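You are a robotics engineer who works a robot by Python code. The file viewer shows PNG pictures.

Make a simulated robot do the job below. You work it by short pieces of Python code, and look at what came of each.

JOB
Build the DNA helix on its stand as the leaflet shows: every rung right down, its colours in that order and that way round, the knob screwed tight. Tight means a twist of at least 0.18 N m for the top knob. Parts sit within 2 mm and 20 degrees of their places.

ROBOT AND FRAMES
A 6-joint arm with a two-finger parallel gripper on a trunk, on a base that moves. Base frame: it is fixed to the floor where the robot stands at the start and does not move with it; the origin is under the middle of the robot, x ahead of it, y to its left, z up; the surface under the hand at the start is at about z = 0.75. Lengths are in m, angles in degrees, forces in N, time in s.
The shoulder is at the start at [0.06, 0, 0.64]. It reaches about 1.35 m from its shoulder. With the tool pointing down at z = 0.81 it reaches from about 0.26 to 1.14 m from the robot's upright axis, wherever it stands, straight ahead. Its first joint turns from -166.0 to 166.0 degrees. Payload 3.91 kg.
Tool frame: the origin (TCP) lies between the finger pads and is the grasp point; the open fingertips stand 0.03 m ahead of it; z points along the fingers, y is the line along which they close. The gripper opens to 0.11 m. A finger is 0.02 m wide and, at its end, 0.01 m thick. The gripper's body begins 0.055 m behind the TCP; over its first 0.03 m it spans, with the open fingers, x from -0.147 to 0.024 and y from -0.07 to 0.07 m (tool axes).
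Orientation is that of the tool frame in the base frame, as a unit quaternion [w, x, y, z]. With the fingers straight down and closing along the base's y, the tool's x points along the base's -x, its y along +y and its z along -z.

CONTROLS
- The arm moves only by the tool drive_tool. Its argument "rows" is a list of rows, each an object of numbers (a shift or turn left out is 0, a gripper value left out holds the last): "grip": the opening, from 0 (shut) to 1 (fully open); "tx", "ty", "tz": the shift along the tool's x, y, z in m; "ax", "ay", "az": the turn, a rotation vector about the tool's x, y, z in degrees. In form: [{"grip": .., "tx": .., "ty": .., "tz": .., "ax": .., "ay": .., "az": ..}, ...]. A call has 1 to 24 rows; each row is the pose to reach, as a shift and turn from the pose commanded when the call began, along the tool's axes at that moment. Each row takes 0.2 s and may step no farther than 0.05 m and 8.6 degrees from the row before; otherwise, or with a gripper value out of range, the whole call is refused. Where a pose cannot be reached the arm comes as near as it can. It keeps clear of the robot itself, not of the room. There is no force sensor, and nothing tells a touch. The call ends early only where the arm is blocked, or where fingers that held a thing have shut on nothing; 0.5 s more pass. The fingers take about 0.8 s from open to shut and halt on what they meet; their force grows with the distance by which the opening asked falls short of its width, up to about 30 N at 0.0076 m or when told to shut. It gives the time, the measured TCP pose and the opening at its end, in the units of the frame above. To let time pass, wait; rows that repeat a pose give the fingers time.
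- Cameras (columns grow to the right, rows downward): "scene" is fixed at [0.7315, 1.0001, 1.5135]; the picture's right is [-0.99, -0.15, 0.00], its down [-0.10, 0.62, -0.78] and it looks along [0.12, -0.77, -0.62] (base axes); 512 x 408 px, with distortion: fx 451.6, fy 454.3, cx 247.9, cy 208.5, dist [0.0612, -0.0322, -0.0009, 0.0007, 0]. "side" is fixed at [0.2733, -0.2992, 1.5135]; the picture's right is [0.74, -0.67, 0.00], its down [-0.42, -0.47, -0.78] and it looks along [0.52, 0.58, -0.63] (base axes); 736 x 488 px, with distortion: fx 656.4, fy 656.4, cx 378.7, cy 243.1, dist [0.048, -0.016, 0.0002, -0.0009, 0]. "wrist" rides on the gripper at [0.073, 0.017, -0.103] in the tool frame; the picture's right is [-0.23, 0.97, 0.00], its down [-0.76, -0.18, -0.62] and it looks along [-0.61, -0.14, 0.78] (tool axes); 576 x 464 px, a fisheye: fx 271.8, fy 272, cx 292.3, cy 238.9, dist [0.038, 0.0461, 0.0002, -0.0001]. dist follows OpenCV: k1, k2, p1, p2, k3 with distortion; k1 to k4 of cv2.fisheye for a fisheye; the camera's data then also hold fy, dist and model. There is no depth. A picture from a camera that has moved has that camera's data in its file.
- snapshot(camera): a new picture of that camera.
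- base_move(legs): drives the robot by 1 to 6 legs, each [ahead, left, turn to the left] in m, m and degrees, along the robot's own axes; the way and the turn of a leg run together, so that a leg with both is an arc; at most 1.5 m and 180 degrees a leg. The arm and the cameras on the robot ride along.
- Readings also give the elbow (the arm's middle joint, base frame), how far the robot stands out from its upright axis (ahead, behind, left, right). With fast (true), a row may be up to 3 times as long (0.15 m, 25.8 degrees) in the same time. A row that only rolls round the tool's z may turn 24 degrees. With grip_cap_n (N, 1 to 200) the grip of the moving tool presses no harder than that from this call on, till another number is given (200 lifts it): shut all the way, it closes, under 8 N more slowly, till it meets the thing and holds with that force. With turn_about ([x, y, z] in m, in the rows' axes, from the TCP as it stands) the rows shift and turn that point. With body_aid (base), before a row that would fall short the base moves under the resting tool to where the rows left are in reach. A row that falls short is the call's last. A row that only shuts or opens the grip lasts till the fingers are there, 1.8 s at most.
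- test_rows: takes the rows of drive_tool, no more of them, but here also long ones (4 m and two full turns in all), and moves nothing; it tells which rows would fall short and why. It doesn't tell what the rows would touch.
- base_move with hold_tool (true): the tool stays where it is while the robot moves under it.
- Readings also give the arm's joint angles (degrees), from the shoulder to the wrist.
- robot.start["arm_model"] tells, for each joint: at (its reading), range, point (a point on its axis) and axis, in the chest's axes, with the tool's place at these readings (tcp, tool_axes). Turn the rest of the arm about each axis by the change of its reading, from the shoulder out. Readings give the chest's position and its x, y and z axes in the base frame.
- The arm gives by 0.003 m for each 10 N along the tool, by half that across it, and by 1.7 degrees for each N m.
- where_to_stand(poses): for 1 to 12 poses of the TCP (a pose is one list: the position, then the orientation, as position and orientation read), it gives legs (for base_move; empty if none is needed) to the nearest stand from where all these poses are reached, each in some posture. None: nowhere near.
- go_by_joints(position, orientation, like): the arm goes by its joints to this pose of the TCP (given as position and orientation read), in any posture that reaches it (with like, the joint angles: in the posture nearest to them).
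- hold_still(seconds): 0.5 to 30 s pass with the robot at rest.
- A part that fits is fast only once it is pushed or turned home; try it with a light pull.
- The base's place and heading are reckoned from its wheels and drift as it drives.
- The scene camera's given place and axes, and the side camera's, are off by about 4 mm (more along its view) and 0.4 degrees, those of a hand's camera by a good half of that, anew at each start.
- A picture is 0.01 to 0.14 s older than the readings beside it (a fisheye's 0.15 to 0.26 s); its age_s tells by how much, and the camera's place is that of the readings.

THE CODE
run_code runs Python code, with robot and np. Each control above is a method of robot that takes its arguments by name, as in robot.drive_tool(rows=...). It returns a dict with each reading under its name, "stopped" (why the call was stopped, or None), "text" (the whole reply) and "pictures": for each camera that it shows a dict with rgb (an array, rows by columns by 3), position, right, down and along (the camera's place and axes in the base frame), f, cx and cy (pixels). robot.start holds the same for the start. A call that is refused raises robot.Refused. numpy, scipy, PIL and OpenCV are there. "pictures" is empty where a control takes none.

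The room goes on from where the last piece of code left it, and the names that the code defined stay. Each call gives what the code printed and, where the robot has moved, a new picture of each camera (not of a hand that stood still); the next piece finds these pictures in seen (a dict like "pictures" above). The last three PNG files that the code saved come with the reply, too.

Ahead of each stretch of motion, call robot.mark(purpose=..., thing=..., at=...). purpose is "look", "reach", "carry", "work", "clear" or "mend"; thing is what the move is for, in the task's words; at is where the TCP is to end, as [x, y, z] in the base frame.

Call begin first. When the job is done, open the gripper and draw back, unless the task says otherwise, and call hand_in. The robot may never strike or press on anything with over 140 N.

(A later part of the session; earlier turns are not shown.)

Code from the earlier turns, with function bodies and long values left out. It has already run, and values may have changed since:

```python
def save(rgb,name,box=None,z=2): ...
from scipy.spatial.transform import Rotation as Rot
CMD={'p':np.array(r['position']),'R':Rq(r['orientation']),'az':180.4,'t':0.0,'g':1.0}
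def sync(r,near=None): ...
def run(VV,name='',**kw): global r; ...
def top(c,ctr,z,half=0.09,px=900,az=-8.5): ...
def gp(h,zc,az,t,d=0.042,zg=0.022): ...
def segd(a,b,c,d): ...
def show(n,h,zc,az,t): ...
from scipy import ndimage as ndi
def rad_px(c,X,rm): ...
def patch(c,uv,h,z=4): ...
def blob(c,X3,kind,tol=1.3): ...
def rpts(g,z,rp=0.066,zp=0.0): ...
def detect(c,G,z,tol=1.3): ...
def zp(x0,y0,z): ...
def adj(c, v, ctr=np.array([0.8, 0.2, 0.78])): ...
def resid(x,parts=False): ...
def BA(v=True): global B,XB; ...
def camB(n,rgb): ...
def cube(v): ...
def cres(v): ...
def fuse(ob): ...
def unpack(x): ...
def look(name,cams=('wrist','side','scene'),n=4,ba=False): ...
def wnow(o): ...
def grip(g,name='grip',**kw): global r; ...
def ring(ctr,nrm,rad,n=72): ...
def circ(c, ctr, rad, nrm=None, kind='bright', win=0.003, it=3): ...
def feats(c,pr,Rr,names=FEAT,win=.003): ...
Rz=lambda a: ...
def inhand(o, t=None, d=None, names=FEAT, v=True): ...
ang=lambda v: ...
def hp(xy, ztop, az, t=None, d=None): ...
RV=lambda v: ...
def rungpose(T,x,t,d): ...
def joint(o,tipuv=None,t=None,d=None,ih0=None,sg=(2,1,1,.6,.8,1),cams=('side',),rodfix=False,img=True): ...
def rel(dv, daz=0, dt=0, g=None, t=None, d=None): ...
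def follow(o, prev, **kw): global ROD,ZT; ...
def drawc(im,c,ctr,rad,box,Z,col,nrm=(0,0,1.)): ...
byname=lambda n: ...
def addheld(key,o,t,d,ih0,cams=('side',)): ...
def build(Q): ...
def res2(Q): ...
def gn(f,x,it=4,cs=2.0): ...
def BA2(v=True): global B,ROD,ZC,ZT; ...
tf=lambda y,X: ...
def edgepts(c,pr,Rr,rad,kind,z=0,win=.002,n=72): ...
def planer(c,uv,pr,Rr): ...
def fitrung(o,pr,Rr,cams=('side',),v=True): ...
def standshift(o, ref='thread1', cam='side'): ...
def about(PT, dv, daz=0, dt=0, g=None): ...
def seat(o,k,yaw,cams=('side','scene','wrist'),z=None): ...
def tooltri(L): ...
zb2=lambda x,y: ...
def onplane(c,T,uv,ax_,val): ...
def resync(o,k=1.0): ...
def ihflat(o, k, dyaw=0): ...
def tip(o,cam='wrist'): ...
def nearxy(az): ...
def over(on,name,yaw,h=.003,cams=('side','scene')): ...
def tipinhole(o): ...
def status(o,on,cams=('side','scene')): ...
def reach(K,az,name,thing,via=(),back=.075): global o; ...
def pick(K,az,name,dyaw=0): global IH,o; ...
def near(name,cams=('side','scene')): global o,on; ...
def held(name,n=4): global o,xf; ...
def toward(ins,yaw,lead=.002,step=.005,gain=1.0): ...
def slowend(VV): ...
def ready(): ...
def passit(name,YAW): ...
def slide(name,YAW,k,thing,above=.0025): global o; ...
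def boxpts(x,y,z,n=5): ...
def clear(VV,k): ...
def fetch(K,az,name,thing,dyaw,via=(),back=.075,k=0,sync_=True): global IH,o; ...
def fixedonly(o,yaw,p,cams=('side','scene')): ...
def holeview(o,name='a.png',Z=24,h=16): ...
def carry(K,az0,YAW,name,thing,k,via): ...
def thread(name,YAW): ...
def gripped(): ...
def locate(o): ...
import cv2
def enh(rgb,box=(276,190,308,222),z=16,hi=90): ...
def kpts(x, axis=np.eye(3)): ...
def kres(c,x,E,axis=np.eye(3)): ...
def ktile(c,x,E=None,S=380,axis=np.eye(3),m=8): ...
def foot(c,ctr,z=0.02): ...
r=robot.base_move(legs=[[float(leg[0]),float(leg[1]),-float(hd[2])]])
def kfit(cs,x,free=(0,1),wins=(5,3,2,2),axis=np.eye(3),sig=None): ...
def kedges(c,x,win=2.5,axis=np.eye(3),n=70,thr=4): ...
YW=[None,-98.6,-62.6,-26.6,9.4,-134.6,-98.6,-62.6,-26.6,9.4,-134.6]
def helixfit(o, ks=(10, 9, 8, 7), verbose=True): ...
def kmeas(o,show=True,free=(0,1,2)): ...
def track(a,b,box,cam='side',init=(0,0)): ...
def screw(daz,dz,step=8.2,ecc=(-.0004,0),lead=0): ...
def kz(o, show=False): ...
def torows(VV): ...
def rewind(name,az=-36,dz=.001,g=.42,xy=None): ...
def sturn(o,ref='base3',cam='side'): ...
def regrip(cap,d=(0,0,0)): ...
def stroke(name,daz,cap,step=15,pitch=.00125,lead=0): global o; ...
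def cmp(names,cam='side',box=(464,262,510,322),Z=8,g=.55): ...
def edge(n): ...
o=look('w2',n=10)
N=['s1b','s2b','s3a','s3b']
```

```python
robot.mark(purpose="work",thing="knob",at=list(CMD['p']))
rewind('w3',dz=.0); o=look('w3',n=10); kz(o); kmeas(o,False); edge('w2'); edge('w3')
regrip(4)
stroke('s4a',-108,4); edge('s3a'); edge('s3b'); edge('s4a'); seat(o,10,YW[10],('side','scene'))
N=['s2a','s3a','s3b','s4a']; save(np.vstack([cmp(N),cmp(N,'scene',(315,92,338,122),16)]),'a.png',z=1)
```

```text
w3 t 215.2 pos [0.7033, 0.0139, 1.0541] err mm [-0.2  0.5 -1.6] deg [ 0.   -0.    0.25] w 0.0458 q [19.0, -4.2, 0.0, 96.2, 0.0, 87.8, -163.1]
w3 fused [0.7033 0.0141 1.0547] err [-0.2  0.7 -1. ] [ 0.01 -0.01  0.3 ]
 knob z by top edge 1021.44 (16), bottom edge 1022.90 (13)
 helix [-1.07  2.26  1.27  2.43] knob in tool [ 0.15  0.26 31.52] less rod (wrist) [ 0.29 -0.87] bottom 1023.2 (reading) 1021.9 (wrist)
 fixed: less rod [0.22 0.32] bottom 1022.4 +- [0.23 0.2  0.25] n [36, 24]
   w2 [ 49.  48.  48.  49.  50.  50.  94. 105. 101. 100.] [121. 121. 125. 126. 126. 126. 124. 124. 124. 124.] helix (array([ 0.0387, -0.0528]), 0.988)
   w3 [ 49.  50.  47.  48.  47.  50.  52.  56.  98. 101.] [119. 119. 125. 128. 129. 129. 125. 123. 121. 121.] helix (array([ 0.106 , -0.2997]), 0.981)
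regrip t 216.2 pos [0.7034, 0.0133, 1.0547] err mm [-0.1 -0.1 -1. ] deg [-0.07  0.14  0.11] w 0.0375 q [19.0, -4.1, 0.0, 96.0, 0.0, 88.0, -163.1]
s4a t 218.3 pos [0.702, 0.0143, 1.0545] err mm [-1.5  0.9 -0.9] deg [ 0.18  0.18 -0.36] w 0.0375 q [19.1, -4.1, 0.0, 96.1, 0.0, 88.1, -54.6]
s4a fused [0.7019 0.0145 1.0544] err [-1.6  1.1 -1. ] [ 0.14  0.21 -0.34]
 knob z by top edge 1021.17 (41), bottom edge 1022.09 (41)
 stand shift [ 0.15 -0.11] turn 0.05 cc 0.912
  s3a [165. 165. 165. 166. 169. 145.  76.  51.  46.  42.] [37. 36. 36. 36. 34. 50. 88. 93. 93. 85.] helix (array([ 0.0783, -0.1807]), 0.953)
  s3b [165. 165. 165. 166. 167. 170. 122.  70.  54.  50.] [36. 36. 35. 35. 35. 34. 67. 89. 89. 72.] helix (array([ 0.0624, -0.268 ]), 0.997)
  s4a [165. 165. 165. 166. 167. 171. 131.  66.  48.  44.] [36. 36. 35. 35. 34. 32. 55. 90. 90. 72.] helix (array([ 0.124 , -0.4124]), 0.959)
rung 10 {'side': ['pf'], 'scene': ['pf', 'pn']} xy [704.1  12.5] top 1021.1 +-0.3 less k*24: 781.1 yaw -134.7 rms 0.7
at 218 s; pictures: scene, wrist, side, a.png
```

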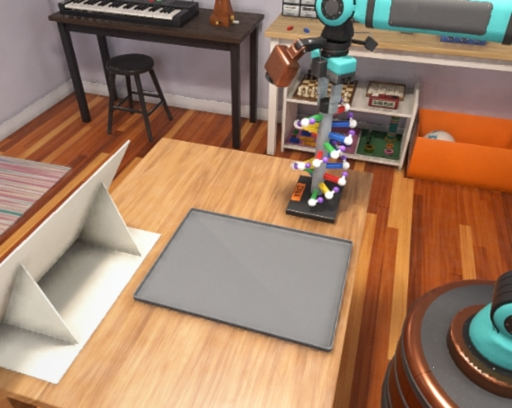

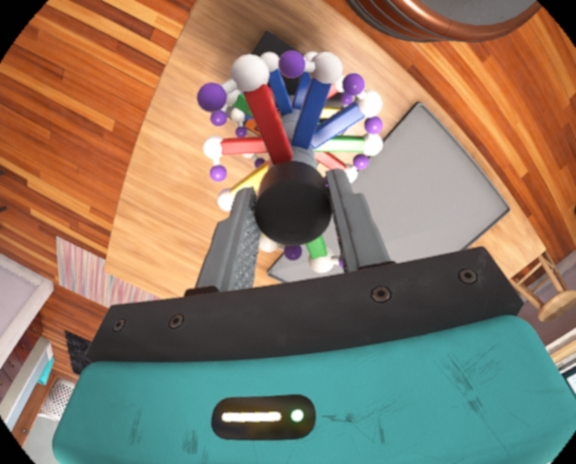

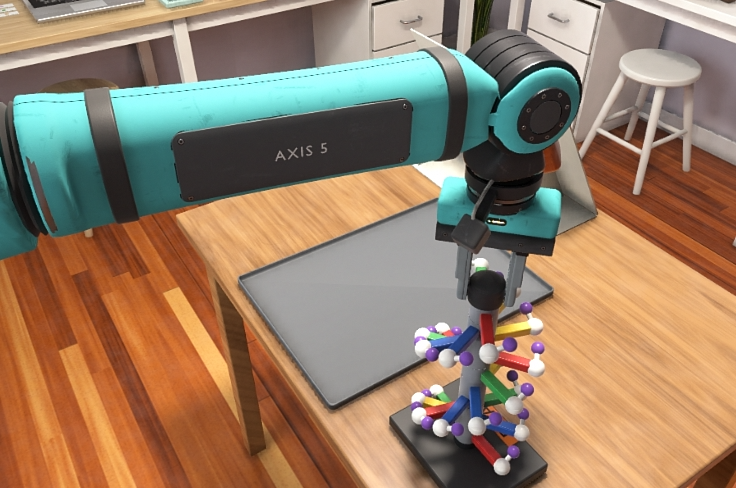

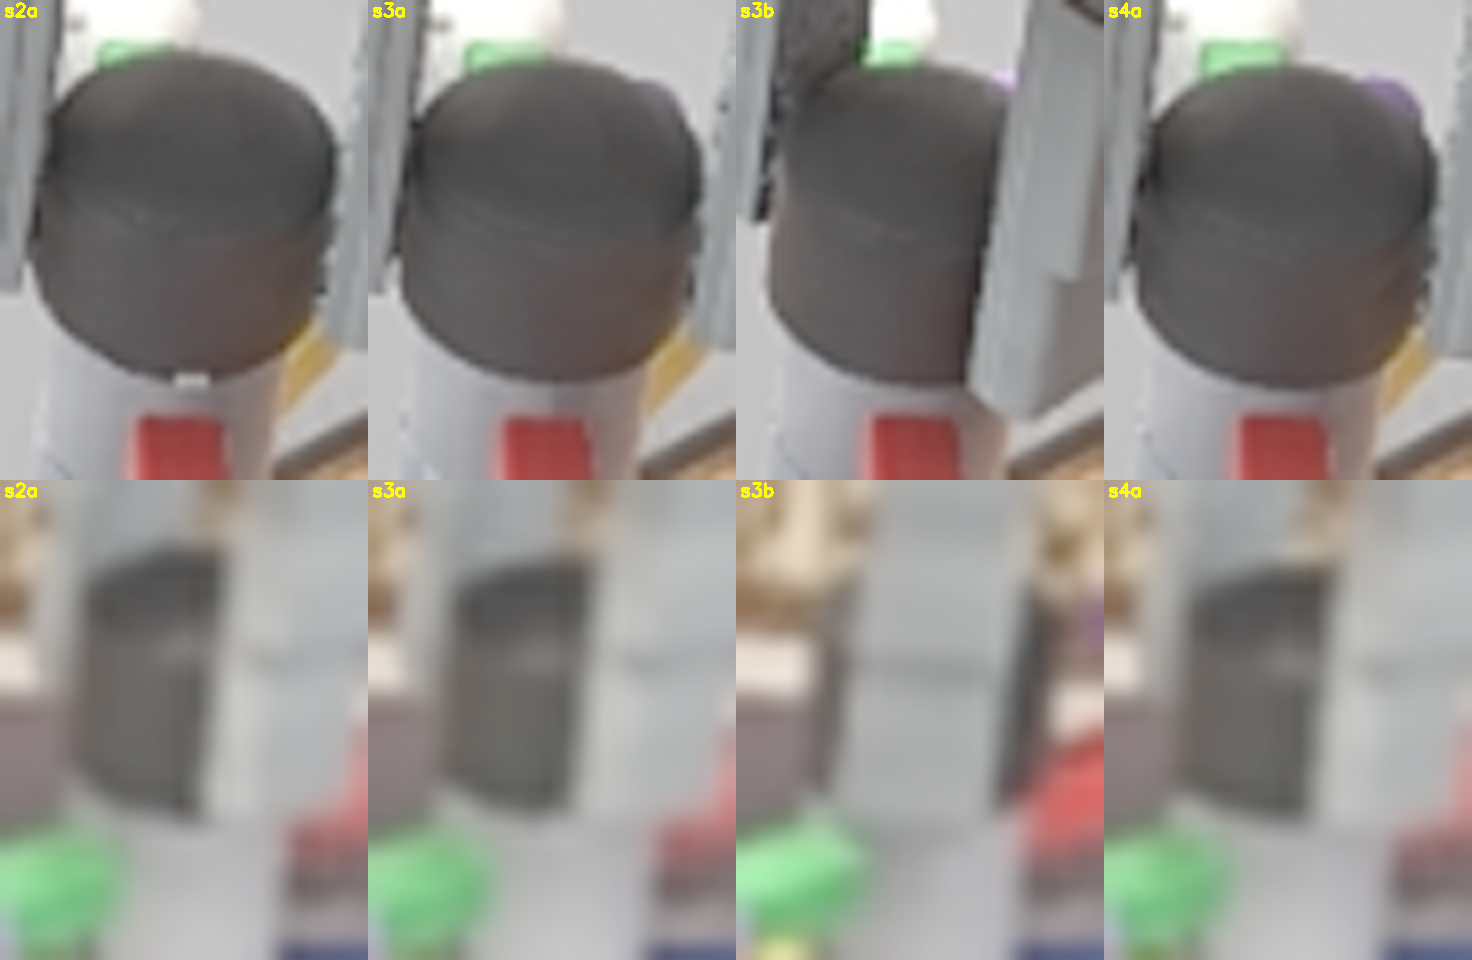

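```python
stroke('s4b',-145,4); edge('s3b'); edge('s4a'); edge('s4b'); seat(o,10,YW[10],('side','scene'))
N=['s3a','s3b','s4a','s4b']; save(np.vstack([cmp(N),cmp(N,'scene',(315,92,338,122),16)]),'a.png',z=1)
```

```text
s4b t 220.7 pos [0.7019, 0.014, 1.055] err mm [-1.6  0.6  0.1] deg [-0.09 -0.07 -0.12] w 0.0375 q [19.0, -4.3, 0.0, 96.3, -0.1, 87.6, 90.2]
s4b fused [0.7026 0.0147 1.0543] err [-0.9  1.3 -0.6] [-0.07 -0.07 -0.06]
 knob z by top edge 1020.85 (30), bottom edge 1021.60 (34)
 stand shift [0.08 0.03] turn 0.01 cc 0.937
  s3b [165. 165. 165. 166. 167. 170. 122.  70.  54.  50.] [36. 36. 35. 35. 35. 34. 67. 89. 89. 72.] helix (array([ 0.0624, -0.268 ]), 0.997)
  s4a [165. 165. 165. 166. 167. 171. 131.  66.  48.  44.] [36. 36. 35. 35. 34. 32. 55. 90. 90. 72.] helix (array([ 0.124 , -0.4124]), 0.959)
  s4b [165. 165. 165. 165. 166. 168. 164. 103.  67.  60.] [37. 36. 35. 35. 34. 32. 35. 74. 77. 63.] helix (array([-0.2121, -0.308 ]), 0.911)
rung 10 {'side': ['pf'], 'scene': ['pn']} xy [704.2  12.7] top 1020.8 +-0.4 less k*24: 780.8 yaw -134.6 rms 0.3
at 221 s; pictures: scene, wrist, side, a.png
```

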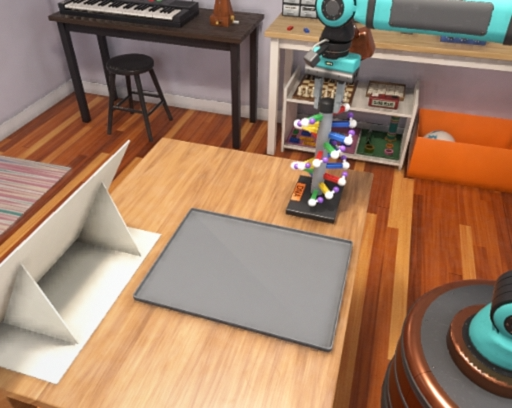

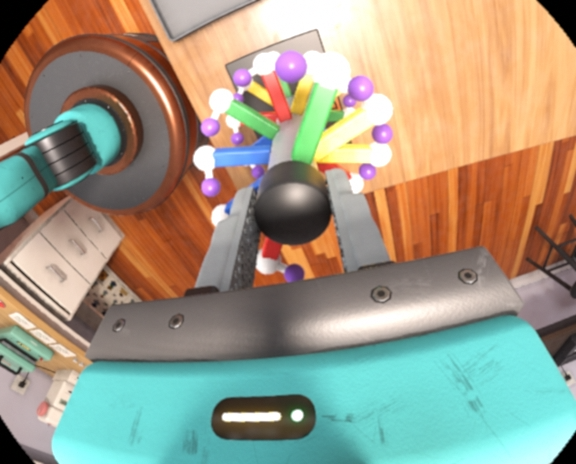

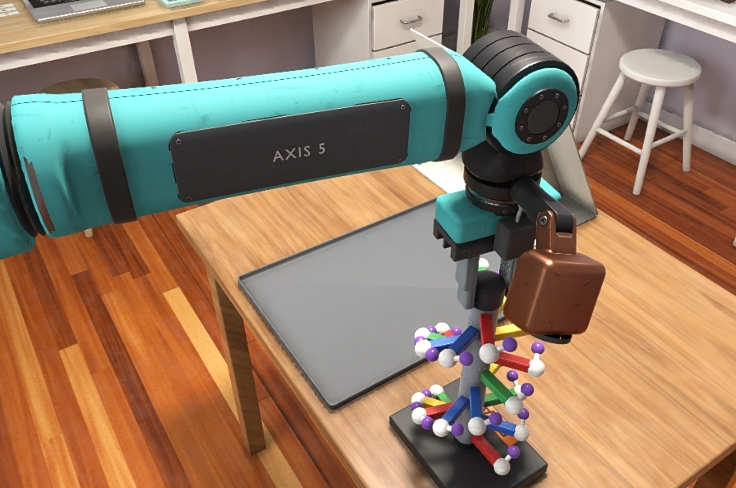

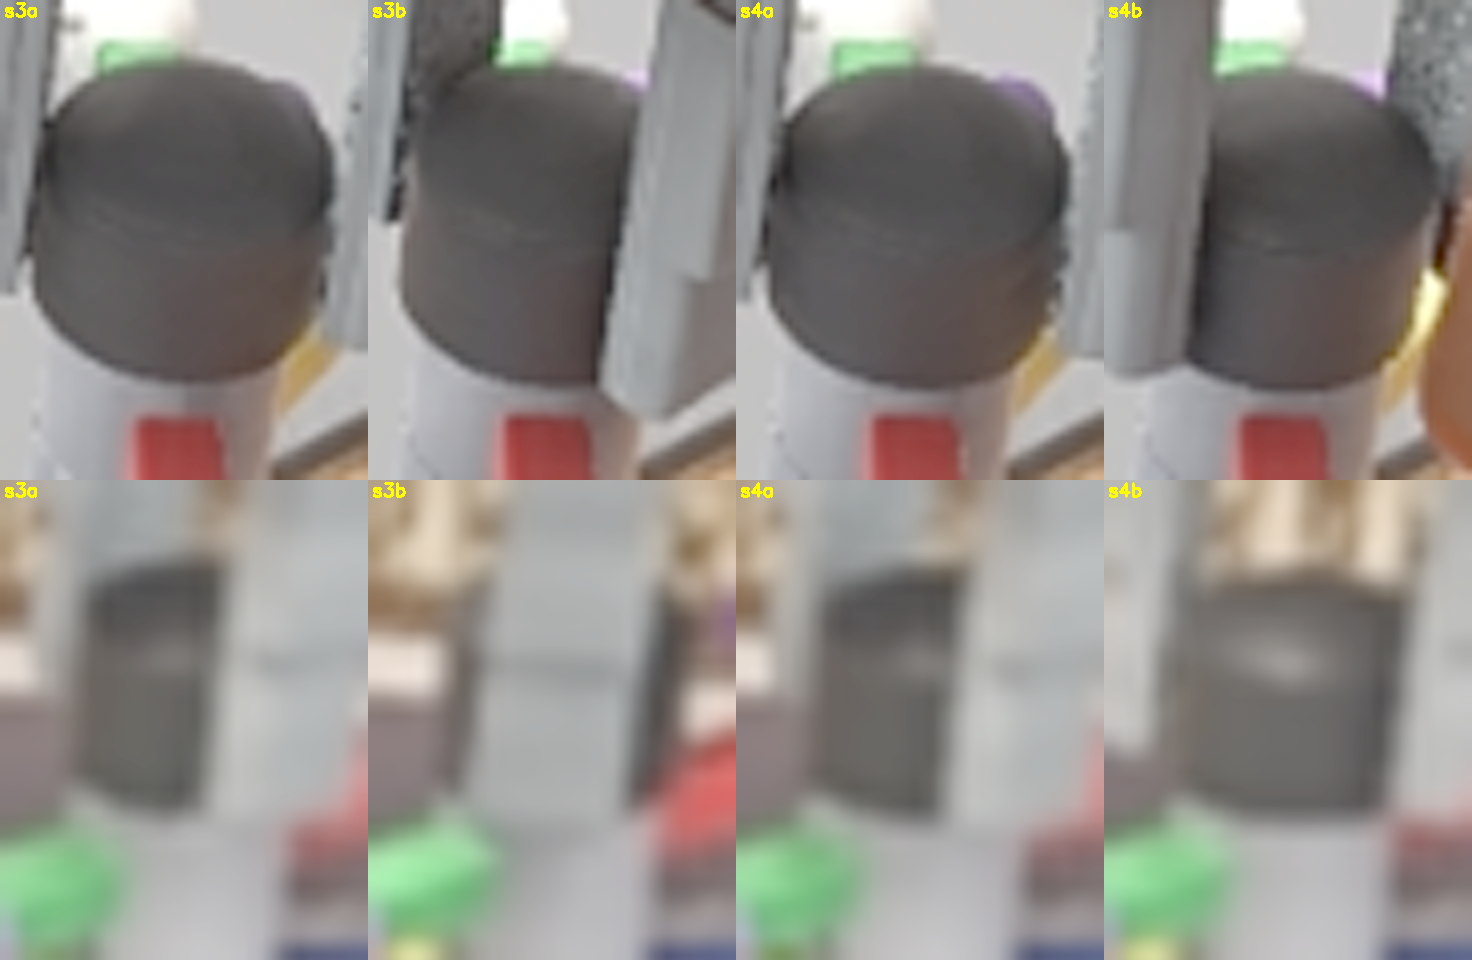

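```python
stroke('s4c',-73,4,step=13); edge('s3b'); edge('s4b'); edge('s4c'); seat(o,10,YW[10],('side','scene'))
for a,b in (('s1b','s2b'),('s2b','s3b'),('s3b','s4c')): print(a,b,'knob bottom',track(byname(a),byname(b),(468,298,488,313)),'top',track(byname(a),byname(b),(489,266,496,274)))
N=['s3b','s4a','s4b','s4c']; save(np.vstack([cmp(N),cmp(N,'scene',(315,92,338,122),16)]),'a.png',z=1)
```

```text
s4c t 222.3 pos [0.7022, 0.0138, 1.0547] err mm [-1.3  0.4  0.1] deg [-0.11  0.12 -0.06] w 0.0375 q [19.0, -4.2, 0.0, 96.2, -0.2, 87.9, 163.2]
s4c fused [0.7031 0.0144 1.0545] err [-0.4  1.  -0.1] [-0.1   0.15 -0.06]
 knob z by top edge 1020.36 (19), bottom edge 1021.60 (27)
 stand shift [0.11 0.04] turn 0.06 cc 0.944
  s3b [165. 165. 165. 166. 167. 170. 122.  70.  54.  50.] [36. 36. 35. 35. 35. 34. 67. 89. 89. 72.] helix (array([ 0.0624, -0.268 ]), 0.997)
  s4b [165. 165. 165. 165. 166. 168. 164. 103.  67.  60.] [37. 36. 35. 35. 34. 32. 35. 74. 77. 63.] helix (array([-0.2121, -0.308 ]), 0.911)
  s4c [165. 165. 165. 165. 165. 167. 170. 112.  67.  55.] [36. 35. 35. 35. 34. 33. 34. 80. 88. 70.] helix (array([ 0.0527, -0.2877]), 0.997)
rung 10 {'side': ['pf'], 'scene': ['pf', 'pn']} xy [704.1  12.5] top 1021.0 +-0.3 less k*24: 781.0 yaw -134.7 rms 0.4
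s1b s2b knob bottom (array([-0.5769, -0.1508]), 0.995) top (array([-0.4079,  0.6767]), 0.997)
s2b s3b knob bottom (array([-0.0306,  0.7441]), 0.997) top (array([-0.6512,  0.6495]), 0.996)
s3b s4c knob bottom (array([0.1721, 0.7742]), 0.996) top (array([-0.3098,  0.804 ]), 0.997)
at 222 s; pictures: scene, wrist, side, a.png
```

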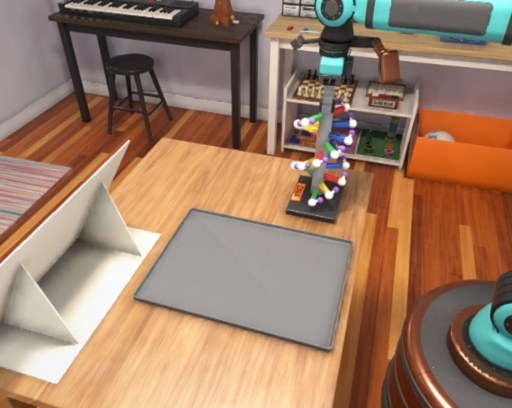

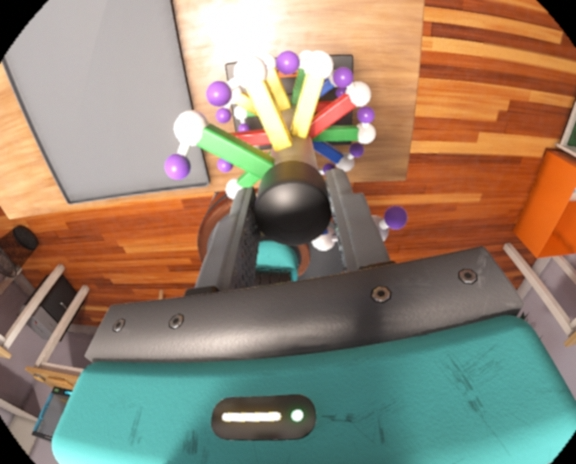

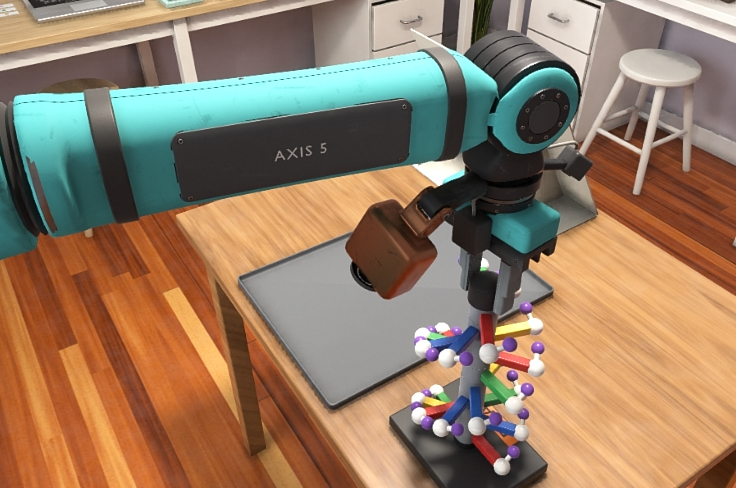

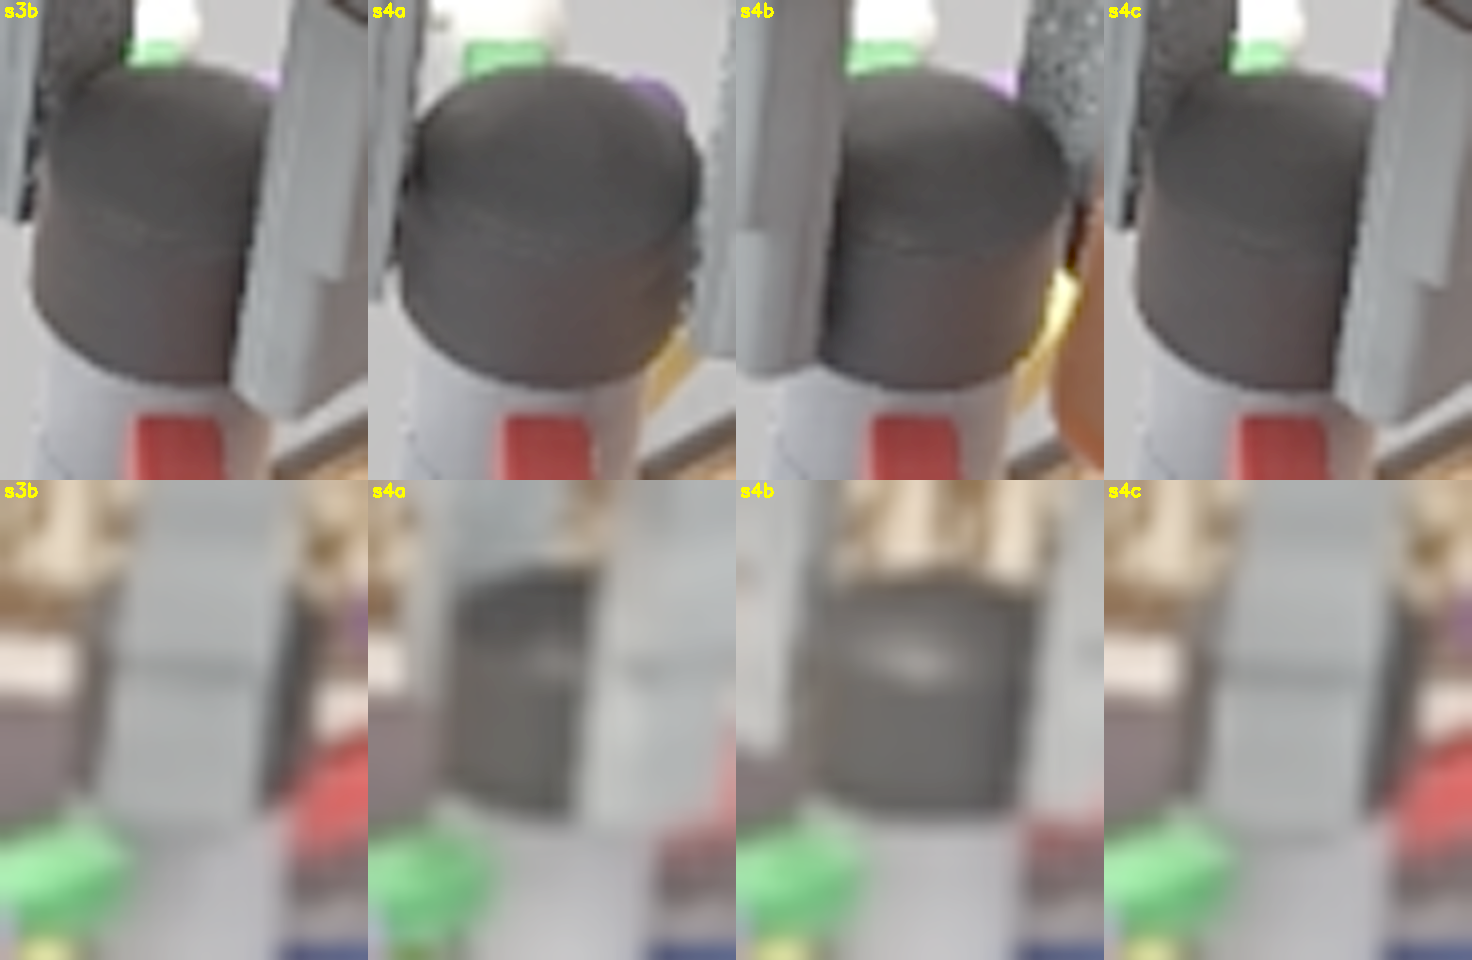

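```python
rewind('w4',dz=.0); o=look('w4',n=10); kz(o); kmeas(o,False)
regrip(4)
stroke('s5a',-108,4); edge('s4a'); edge('s4c'); edge('s5a'); seat(o,10,YW[10],('side','scene'))
def vshift(a,b,box):
    A=byname(a)['side']['rgb'].astype(float).mean(2); C=byname(b)['side']['rgb'].astype(float).mean(2); yy,xx=np.mgrid[box[1]:box[3],box[0]:box[2]]; ss=np.arange(-1.5,2,.01)
    return round(ss[np.argmax([np.corrcoef(ndi.map_coordinates(A,[yy-s/2,xx],order=3).ravel(),ndi.map_coordinates(C,[yy+s/2,xx],order=3).ravel())[0,1] for s in ss[::2]])*2],2)
def adv(a,b): print(a,b,'px down: bottom',vshift(a,b,(479,306,488,313)),'top',vshift(a,b,(489,266,494,274)),'red arm',vshift(a,b,(482,313,490,317)))
for a,b in (('s2b','s3b'),('s3a','s4a'),('s3b','s4c'),('s4a','s5a'),('s3b','s4a'),('s4c','s5a')): adv(a,b)
N=['s3a','s4a','s4c','s5a']; save(np.vstack([cmp(N),cmp(N,'scene',(315,92,338,122),16)]),'a.png',z=1)
```

```text
w4 t 226.0 pos [0.7018, 0.0143, 1.0535] err mm [-1.7  0.9 -1.1] deg [0.18 0.18 0.14] w 0.0468 q [19.0, -4.1, 0.0, 96.1, 0.0, 88.1, -163.1]
w4 fused [0.7033 0.0144 1.0537] err [-0.2  1.  -0.9] [0.12 0.23 0.24]
 knob z by top edge 1020.63 (15), bottom edge 1021.74 (13)
 helix [-1.27  2.07  0.82  2.58] knob in tool [ 0.65  0.33 31.51] less rod (wrist) [ 0.74 -0.65] bottom 1022.1 (reading) 1021.3 (wrist)
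 fixed: less rod [0.23 0.28] bottom 1021.1 +- [0.23 0.2  0.24] n [38, 23]
regrip t 227.0 pos [0.7023, 0.0139, 1.0538] err mm [-1.2  0.5 -0.8] deg [0.14 0.07 0.11] w 0.0378 q [19.0, -4.1, 0.0, 96.2, 0.0, 87.9, -163.0]
s5a t 229.1 pos [0.7018, 0.0141, 1.0535] err mm [-1.7  0.7 -0.7] deg [0.18 0.18 0.  ] w 0.0378 q [19.1, -4.1, 0.0, 96.3, 0.0, 88.0, -54.9]
s5a fused [0.7019 0.014  1.0535] err [-1.6  0.6 -0.7] [ 0.05  0.19 -0.04]
 knob z by top edge 1019.81 (44), bottom edge 1020.97 (43)
 stand shift [ 0.14 -0.09] turn 0.05 cc 0.912
  s4a [165. 165. 165. 166. 167. 171. 131.  66.  48.  44.] [36. 36. 35. 35. 34. 32. 55. 90. 90. 72.] helix (array([ 0.124 , -0.4124]), 0.959)
  s4c [165. 165. 165. 165. 165. 167. 170. 112.  67.  55.] [36. 35. 35. 35. 34. 33. 34. 80. 88. 70.] helix (array([ 0.0527, -0.2877]), 0.997)
  s5a [165. 165. 165. 165. 165. 166. 171. 126.  61.  46.] [37. 37. 36. 36. 36. 34. 32. 62. 88. 70.] helix (array([ 0.1087, -0.3924]), 0.96)
rung 10 {'side': ['pf'], 'scene': ['pn']} xy [704.3  12.7] top 1020.8 +-0.4 less k*24: 780.8 yaw -134.6 rms 0.3
s2b s3b px down: bottom 0.86 top 0.8 red arm -0.44
s3a s4a px down: bottom 0.78 top 0.84 red arm -0.48
s3b s4c px down: bottom 0.76 top 0.9 red arm -0.06
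s4a s5a px down: bottom 0.82 top 0.94 red arm -0.06
s3b s4a px down: bottom 0.24 top 0.1 red arm 0.02
s4c s5a px down: bottom 0.34 top 0.16 red arm 0.02
at 229 s; pictures: scene, wrist, side, a.png
```

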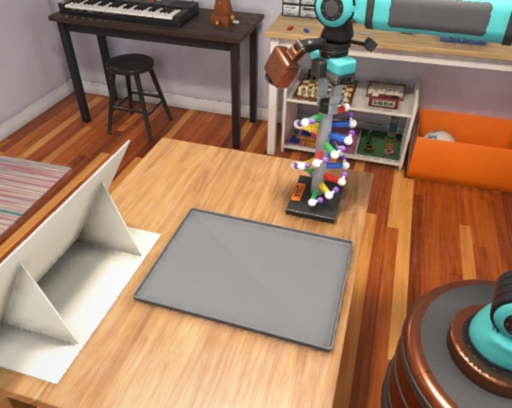

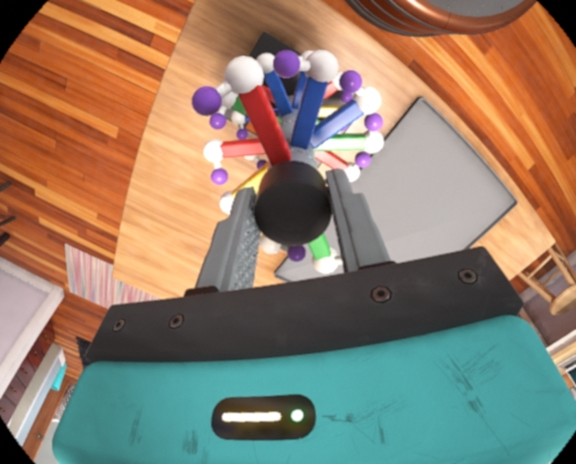

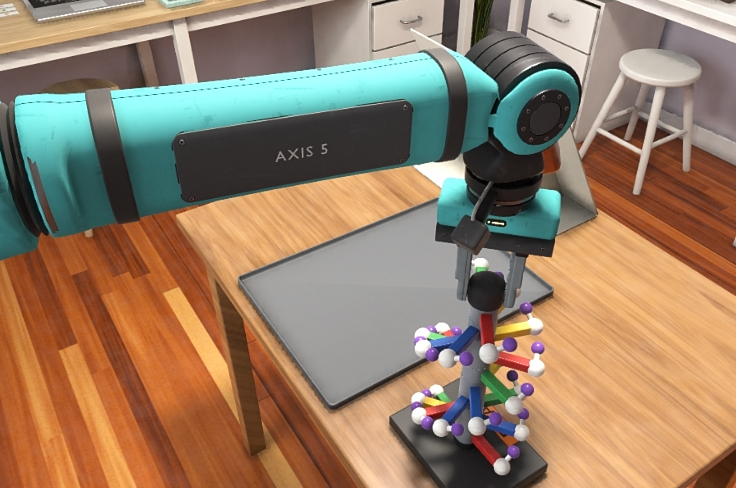

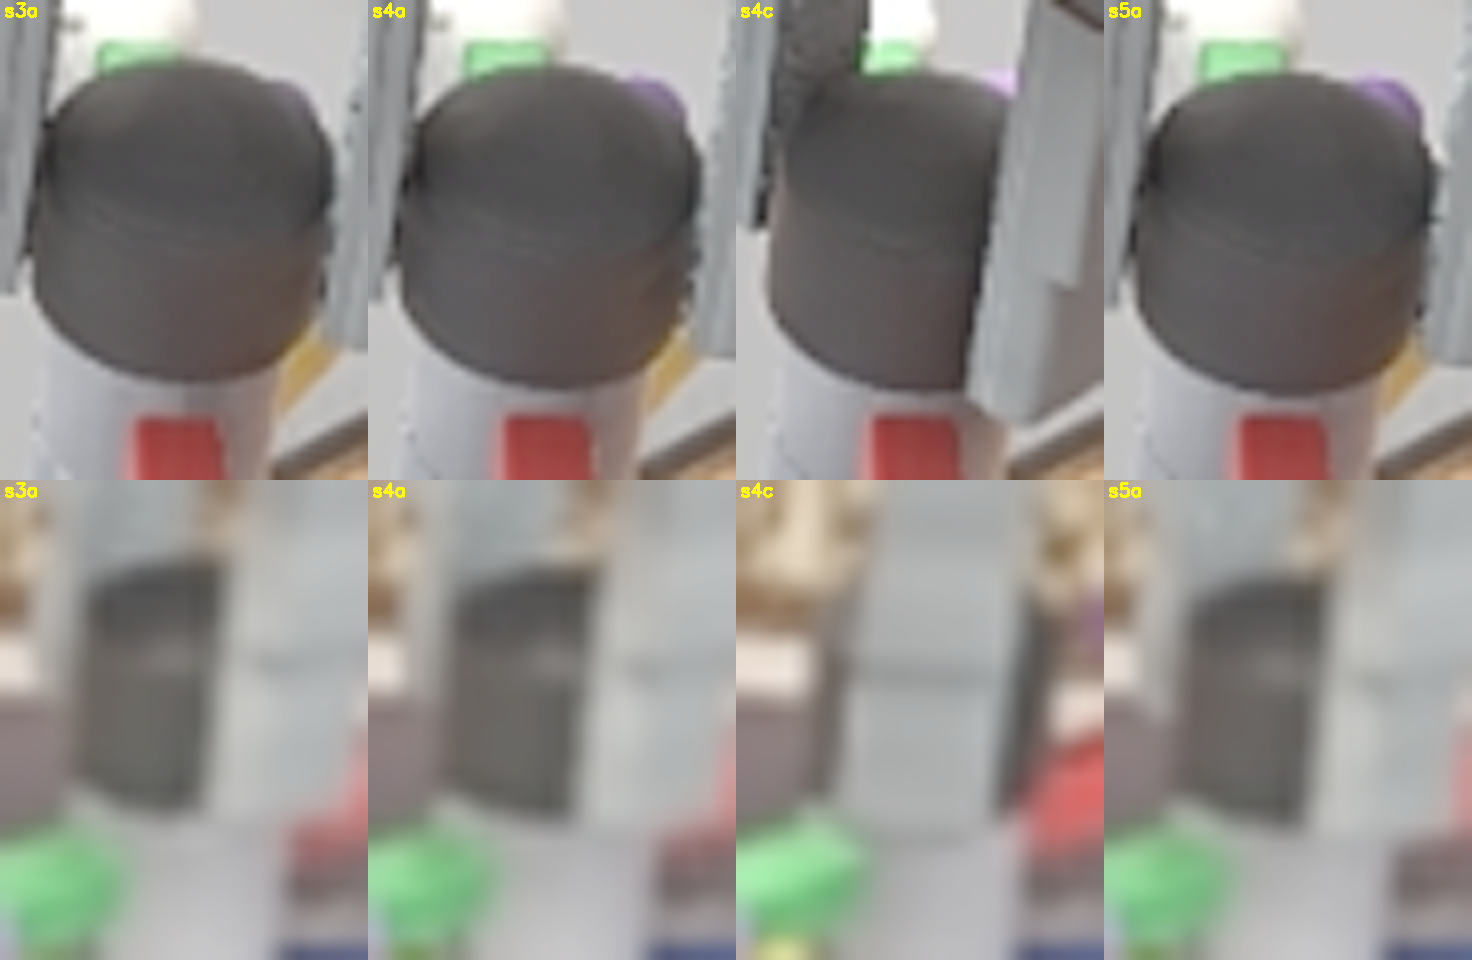

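```python
stroke('s5b',-145,4); seat(o,10,YW[10],('side','scene'))
for a,b in (('s4b','s5b'),('s4a','s4b'),('s5a','s5b')): adv(a,b)
N=['s4a','s4b','s5a','s5b']; save(np.vstack([cmp(N),cmp(N,'scene',(315,92,338,122),16)]),'a.png',z=1)
```

```text
s5b t 231.6 pos [0.7028, 0.0128, 1.0523] err mm [-0.7 -0.6 -1.4] deg [ 0.05  0.32 -0.28] w 0.0379 q [19.1, -4.0, 0.0, 96.2, 0.0, 88.0, 90.3]
s5b fused [0.703  0.0132 1.053 ] err [-0.5 -0.2 -0.7] [ 0.11  0.31 -0.3 ]
 knob z by top edge 1020.45 (30), bottom edge 1021.30 (32)
 stand shift [0.03 0.4 ] turn -0.15 cc 0.937
rung 10 {'side': ['pf'], 'scene': ['pn']} xy [704.5  12.8] top 1020.8 +-0.4 less k*24: 780.8 yaw -134.8 rms 0.6
s4b s5b px down: bottom 0.16 top 0.28 red arm -0.22
s4a s4b px down: bottom 0.34 top 0.54 red arm -0.06
s5a s5b px down: bottom -0.32 top -0.16 red arm -0.24
at 232 s; pictures: scene, wrist, side, a.png
```

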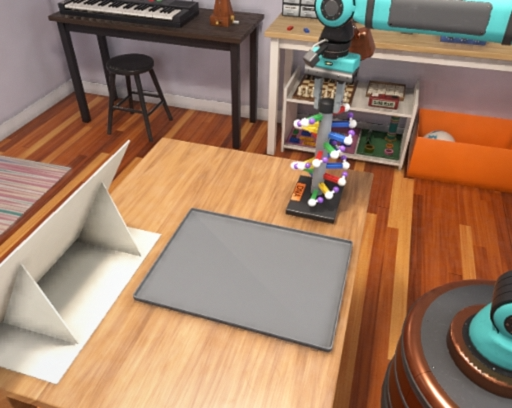

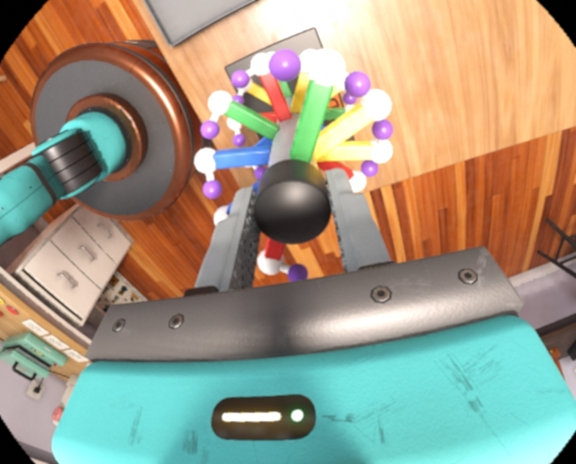

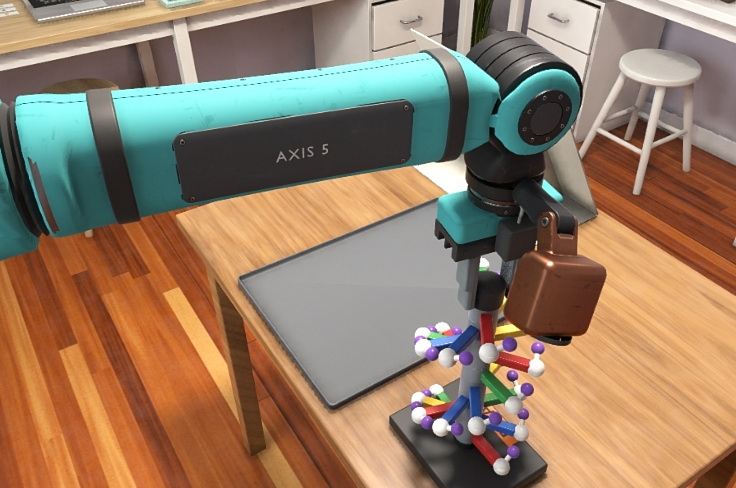

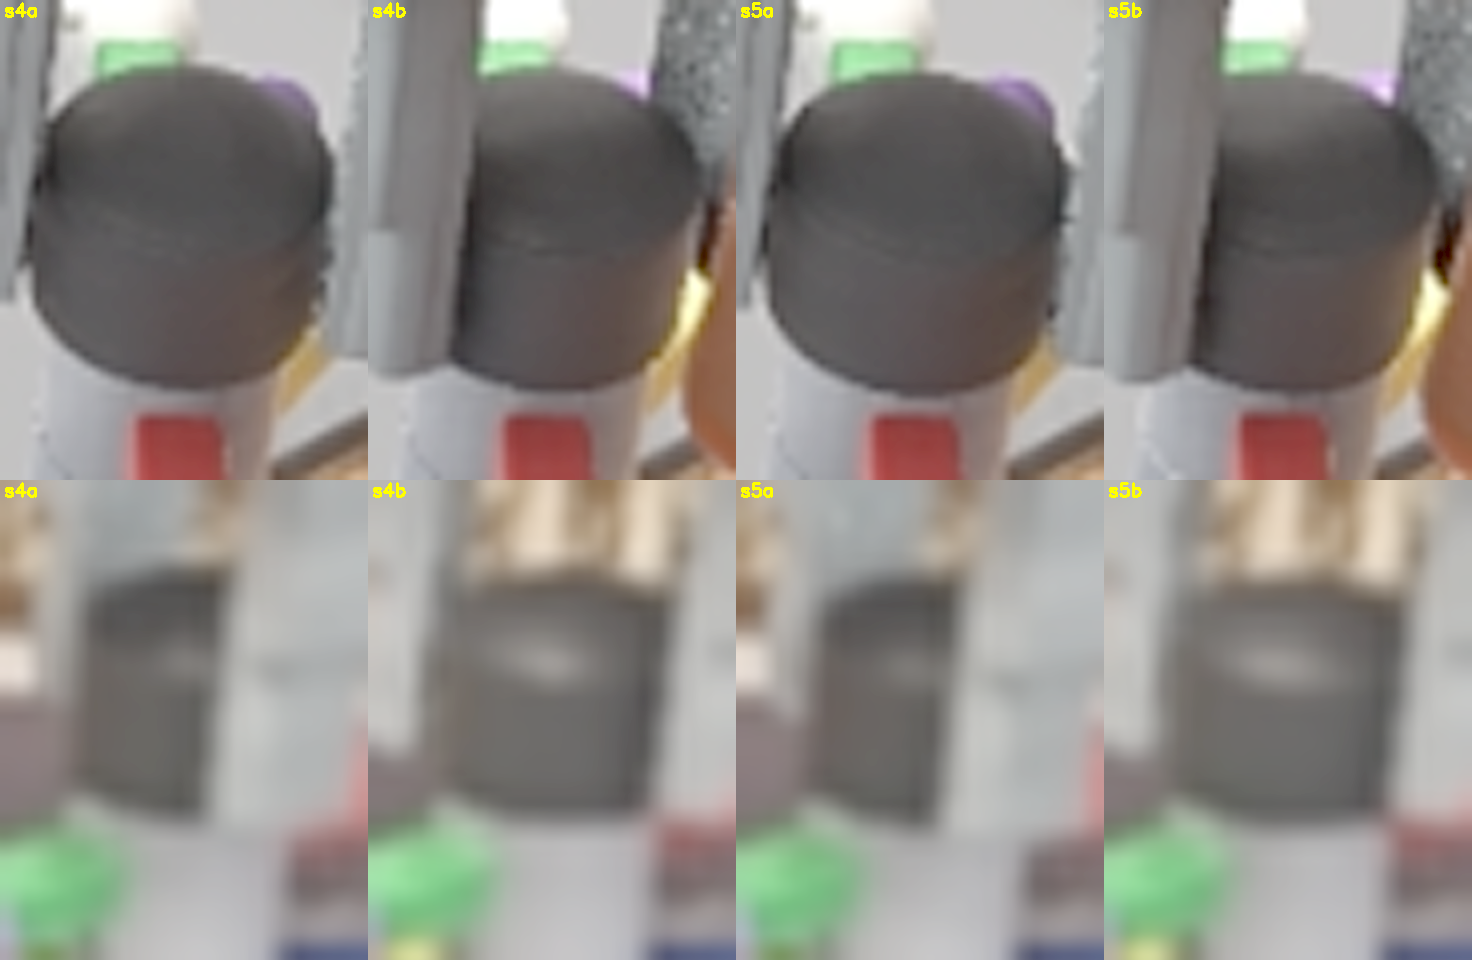

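```python
def tighten(name,cap,press,daz,step=5):
    global o
    p=CMD['p'].copy(); n=int(np.ceil(abs(daz)/step)); p1=p+[0,0,-press]
    V=[np.r_[p,CMD['az'],0,0]]+([np.r_[p1,CMD['az'],0,0]] if press else [])+[np.r_[p1,CMD['az']+daz*s,0,0] for s in np.r_[np.arange(1,n)/n,1-.25/n,1]]
    run(np.array(V),name,grip_cap_n=cap); o=look(name,n=10); kz(o); sturn(o); seat(o,10,YW[10],('side','scene'))
robot.mark(purpose="work",thing="knob",at=list(CMD['p']))
tighten('t1',12,.002,-24); adv('s5b','t1')
N=['s5a','s5b','t1']; save(np.vstack([cmp(N),cmp(N,'scene',(315,92,338,122),16)]),'a.png',z=1)
```

```text
t1 t 233.6 pos [0.7019, 0.0135, 1.0516] err mm [-1.6  0.1 -0.1] deg [0.06 0.15 0.03] w 0.0378 q [19.0, -4.1, 0.0, 96.4, -0.1, 87.7, 114.1]
t1 fused [0.7027 0.0138 1.0516] err [-0.8  0.4 -0.2] [0.05 0.15 0.04]
 knob z by top edge 1018.77 (7), bottom edge 0.00 (0)
 stand shift [-0.11  0.37] turn -0.10 cc 0.934
rung 10 {'side': [], 'scene': ['pn']} xy [704.   12.4] top 1020.0 +-0.7 less k*24: 780.0 yaw -135.2 rms 0.0
s5b t1 px down: bottom 0.0 top -1.5 red arm 1.62
at 234 s; pictures: scene, wrist, side, a.png
```

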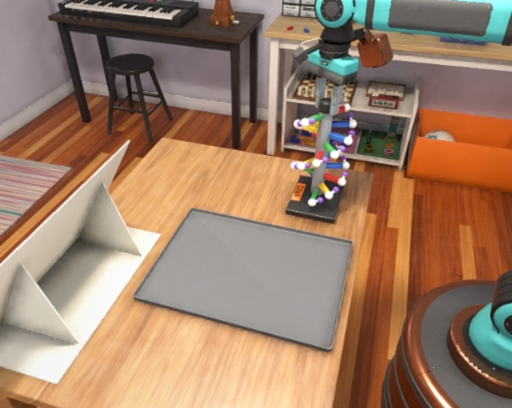

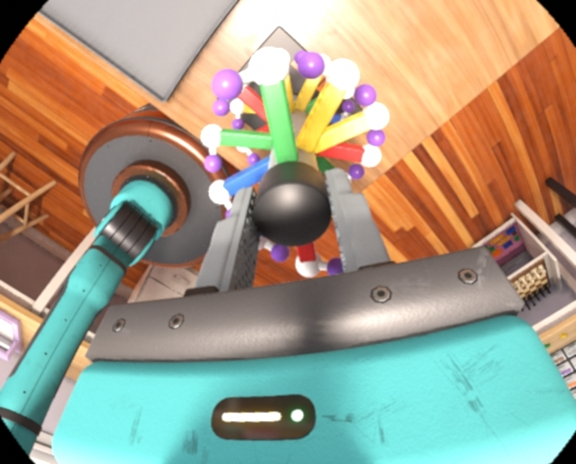

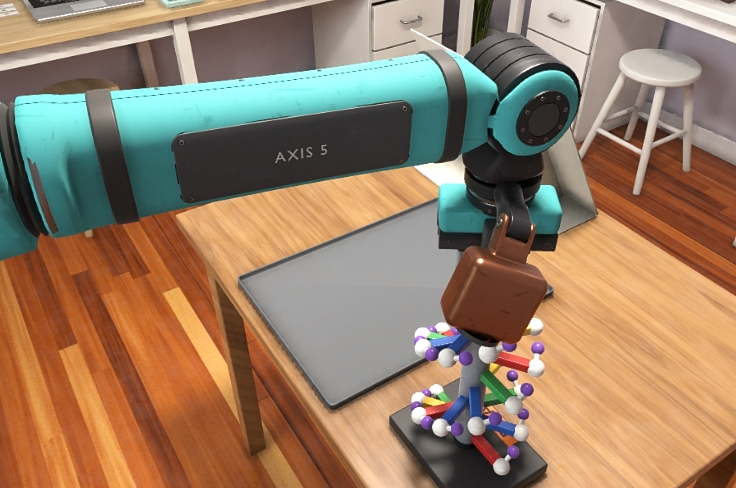

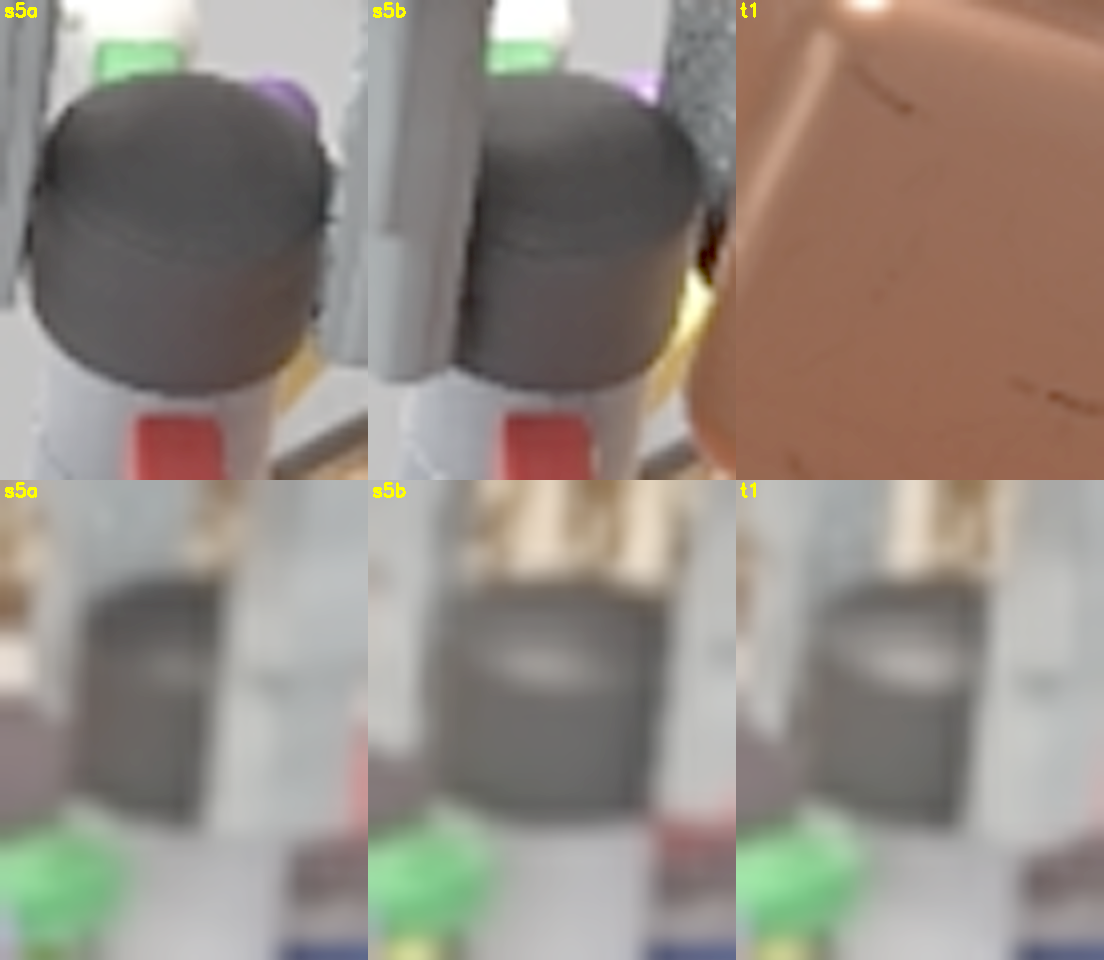

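```python
def fedge(n):
    a=byname(n)['wrist']['rgb'].astype(float); out=[]
    for (p0,p1) in (((213,243),(201,282)),((371,218),(385,255))):
        p0=np.array(p0,float);p1=np.array(p1,float); s=np.linspace(0,1,30); t=np.linspace(-7,7,141); P=p0+(p1-p0)*s[:,None]
        v=np.array([ndi.map_coordinates(a[...,k],[np.repeat(P[:,1:2],141,1),P[:,0:1]+t],order=3) for k in range(3)])
        g=np.linalg.norm(ndi.gaussian_filter1d(v,5,axis=2,order=1),axis=0); out.append(np.median(t[g.argmax(1)]))
    return np.round(out,2)
for n in ['overK','onK3','s1a','s1b','s2a','s2b','s3a','s3b','s4a','s4b','s4c','s5a','s5b','t1']:
    e=fedge(n); print(n,byname(n)['w'],e,round(e[1]-e[0],2),'yaw err',Rot.from_matrix(byname(n)['T'][1]@byname(n)['cmd']['R'].T).as_rotvec(degrees=True).round(2)[2])
save(np.vstack([cmp(['s1b','s4b'],'wrist',(185,150,400,300),3,.8),cmp(['s5b','t1'],'wrist',(185,150,400,300),3,.8)]),'a.png',z=1); print(r['text'])
```

```text
overK 0.0364 [-3.05  0.7 ] 3.75 yaw err -0.07
onK3 0.0364 [-2.9  0.8] 3.7 yaw err -0.1
s1a 0.0369 [-3.6   1.85] 5.45 yaw err -0.09
s1b 0.0369 [-4.3  1.9] 6.2 yaw err -0.01
s2a 0.0375 [-4.   2.3] 6.3 yaw err -0.34
s2b 0.0375 [-5.05  2.7 ] 7.75 yaw err -0.23
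s3a 0.0378 [-4.45  2.95] 7.4 yaw err -0.22
s3b 0.0378 [-5.45  3.4 ] 8.85 yaw err -0.1
s4a 0.0375 [-4.5  3. ] 7.5 yaw err -0.34
s4b 0.0375 [-5.15  3.3 ] 8.45 yaw err -0.06
s4c 0.0375 [-5.3   3.35] 8.65 yaw err -0.06
s5a 0.0378 [-4.5   2.95] 7.45 yaw err -0.04
s5b 0.0379 [-5.4   3.95] 9.35 yaw err -0.3
t1 0.0378 [-5.    3.25] 8.25 yaw err 0.04
time: 233.6
position: [0.7019, 0.0135, 1.0516]
orientation: [-0.001, 0.917, 0.399, -0.001]
gripper_width: 0.0378
joint angles: [19.0, -4.1, 0.0, 96.4, -0.1, 87.7, 114.1]
elbow: [0.1816, 0.194, 1.2352]
joints allow a turn about the tool's z of: [50.0, -280.0]
robot x, y, heading: [0.1147, 0.1948, 0.3]
stands out: [0.673, 0.305, 0.305, 0.305]
chest position: [0.1791, 0.1929, 0.6402]
chest axes: [[1.0, 0.0014, -0.002], [-0.0014, 1.0, 0.0006], [0.002, -0.0005, 1.0]]
at 234 s; pictures: a.png
```

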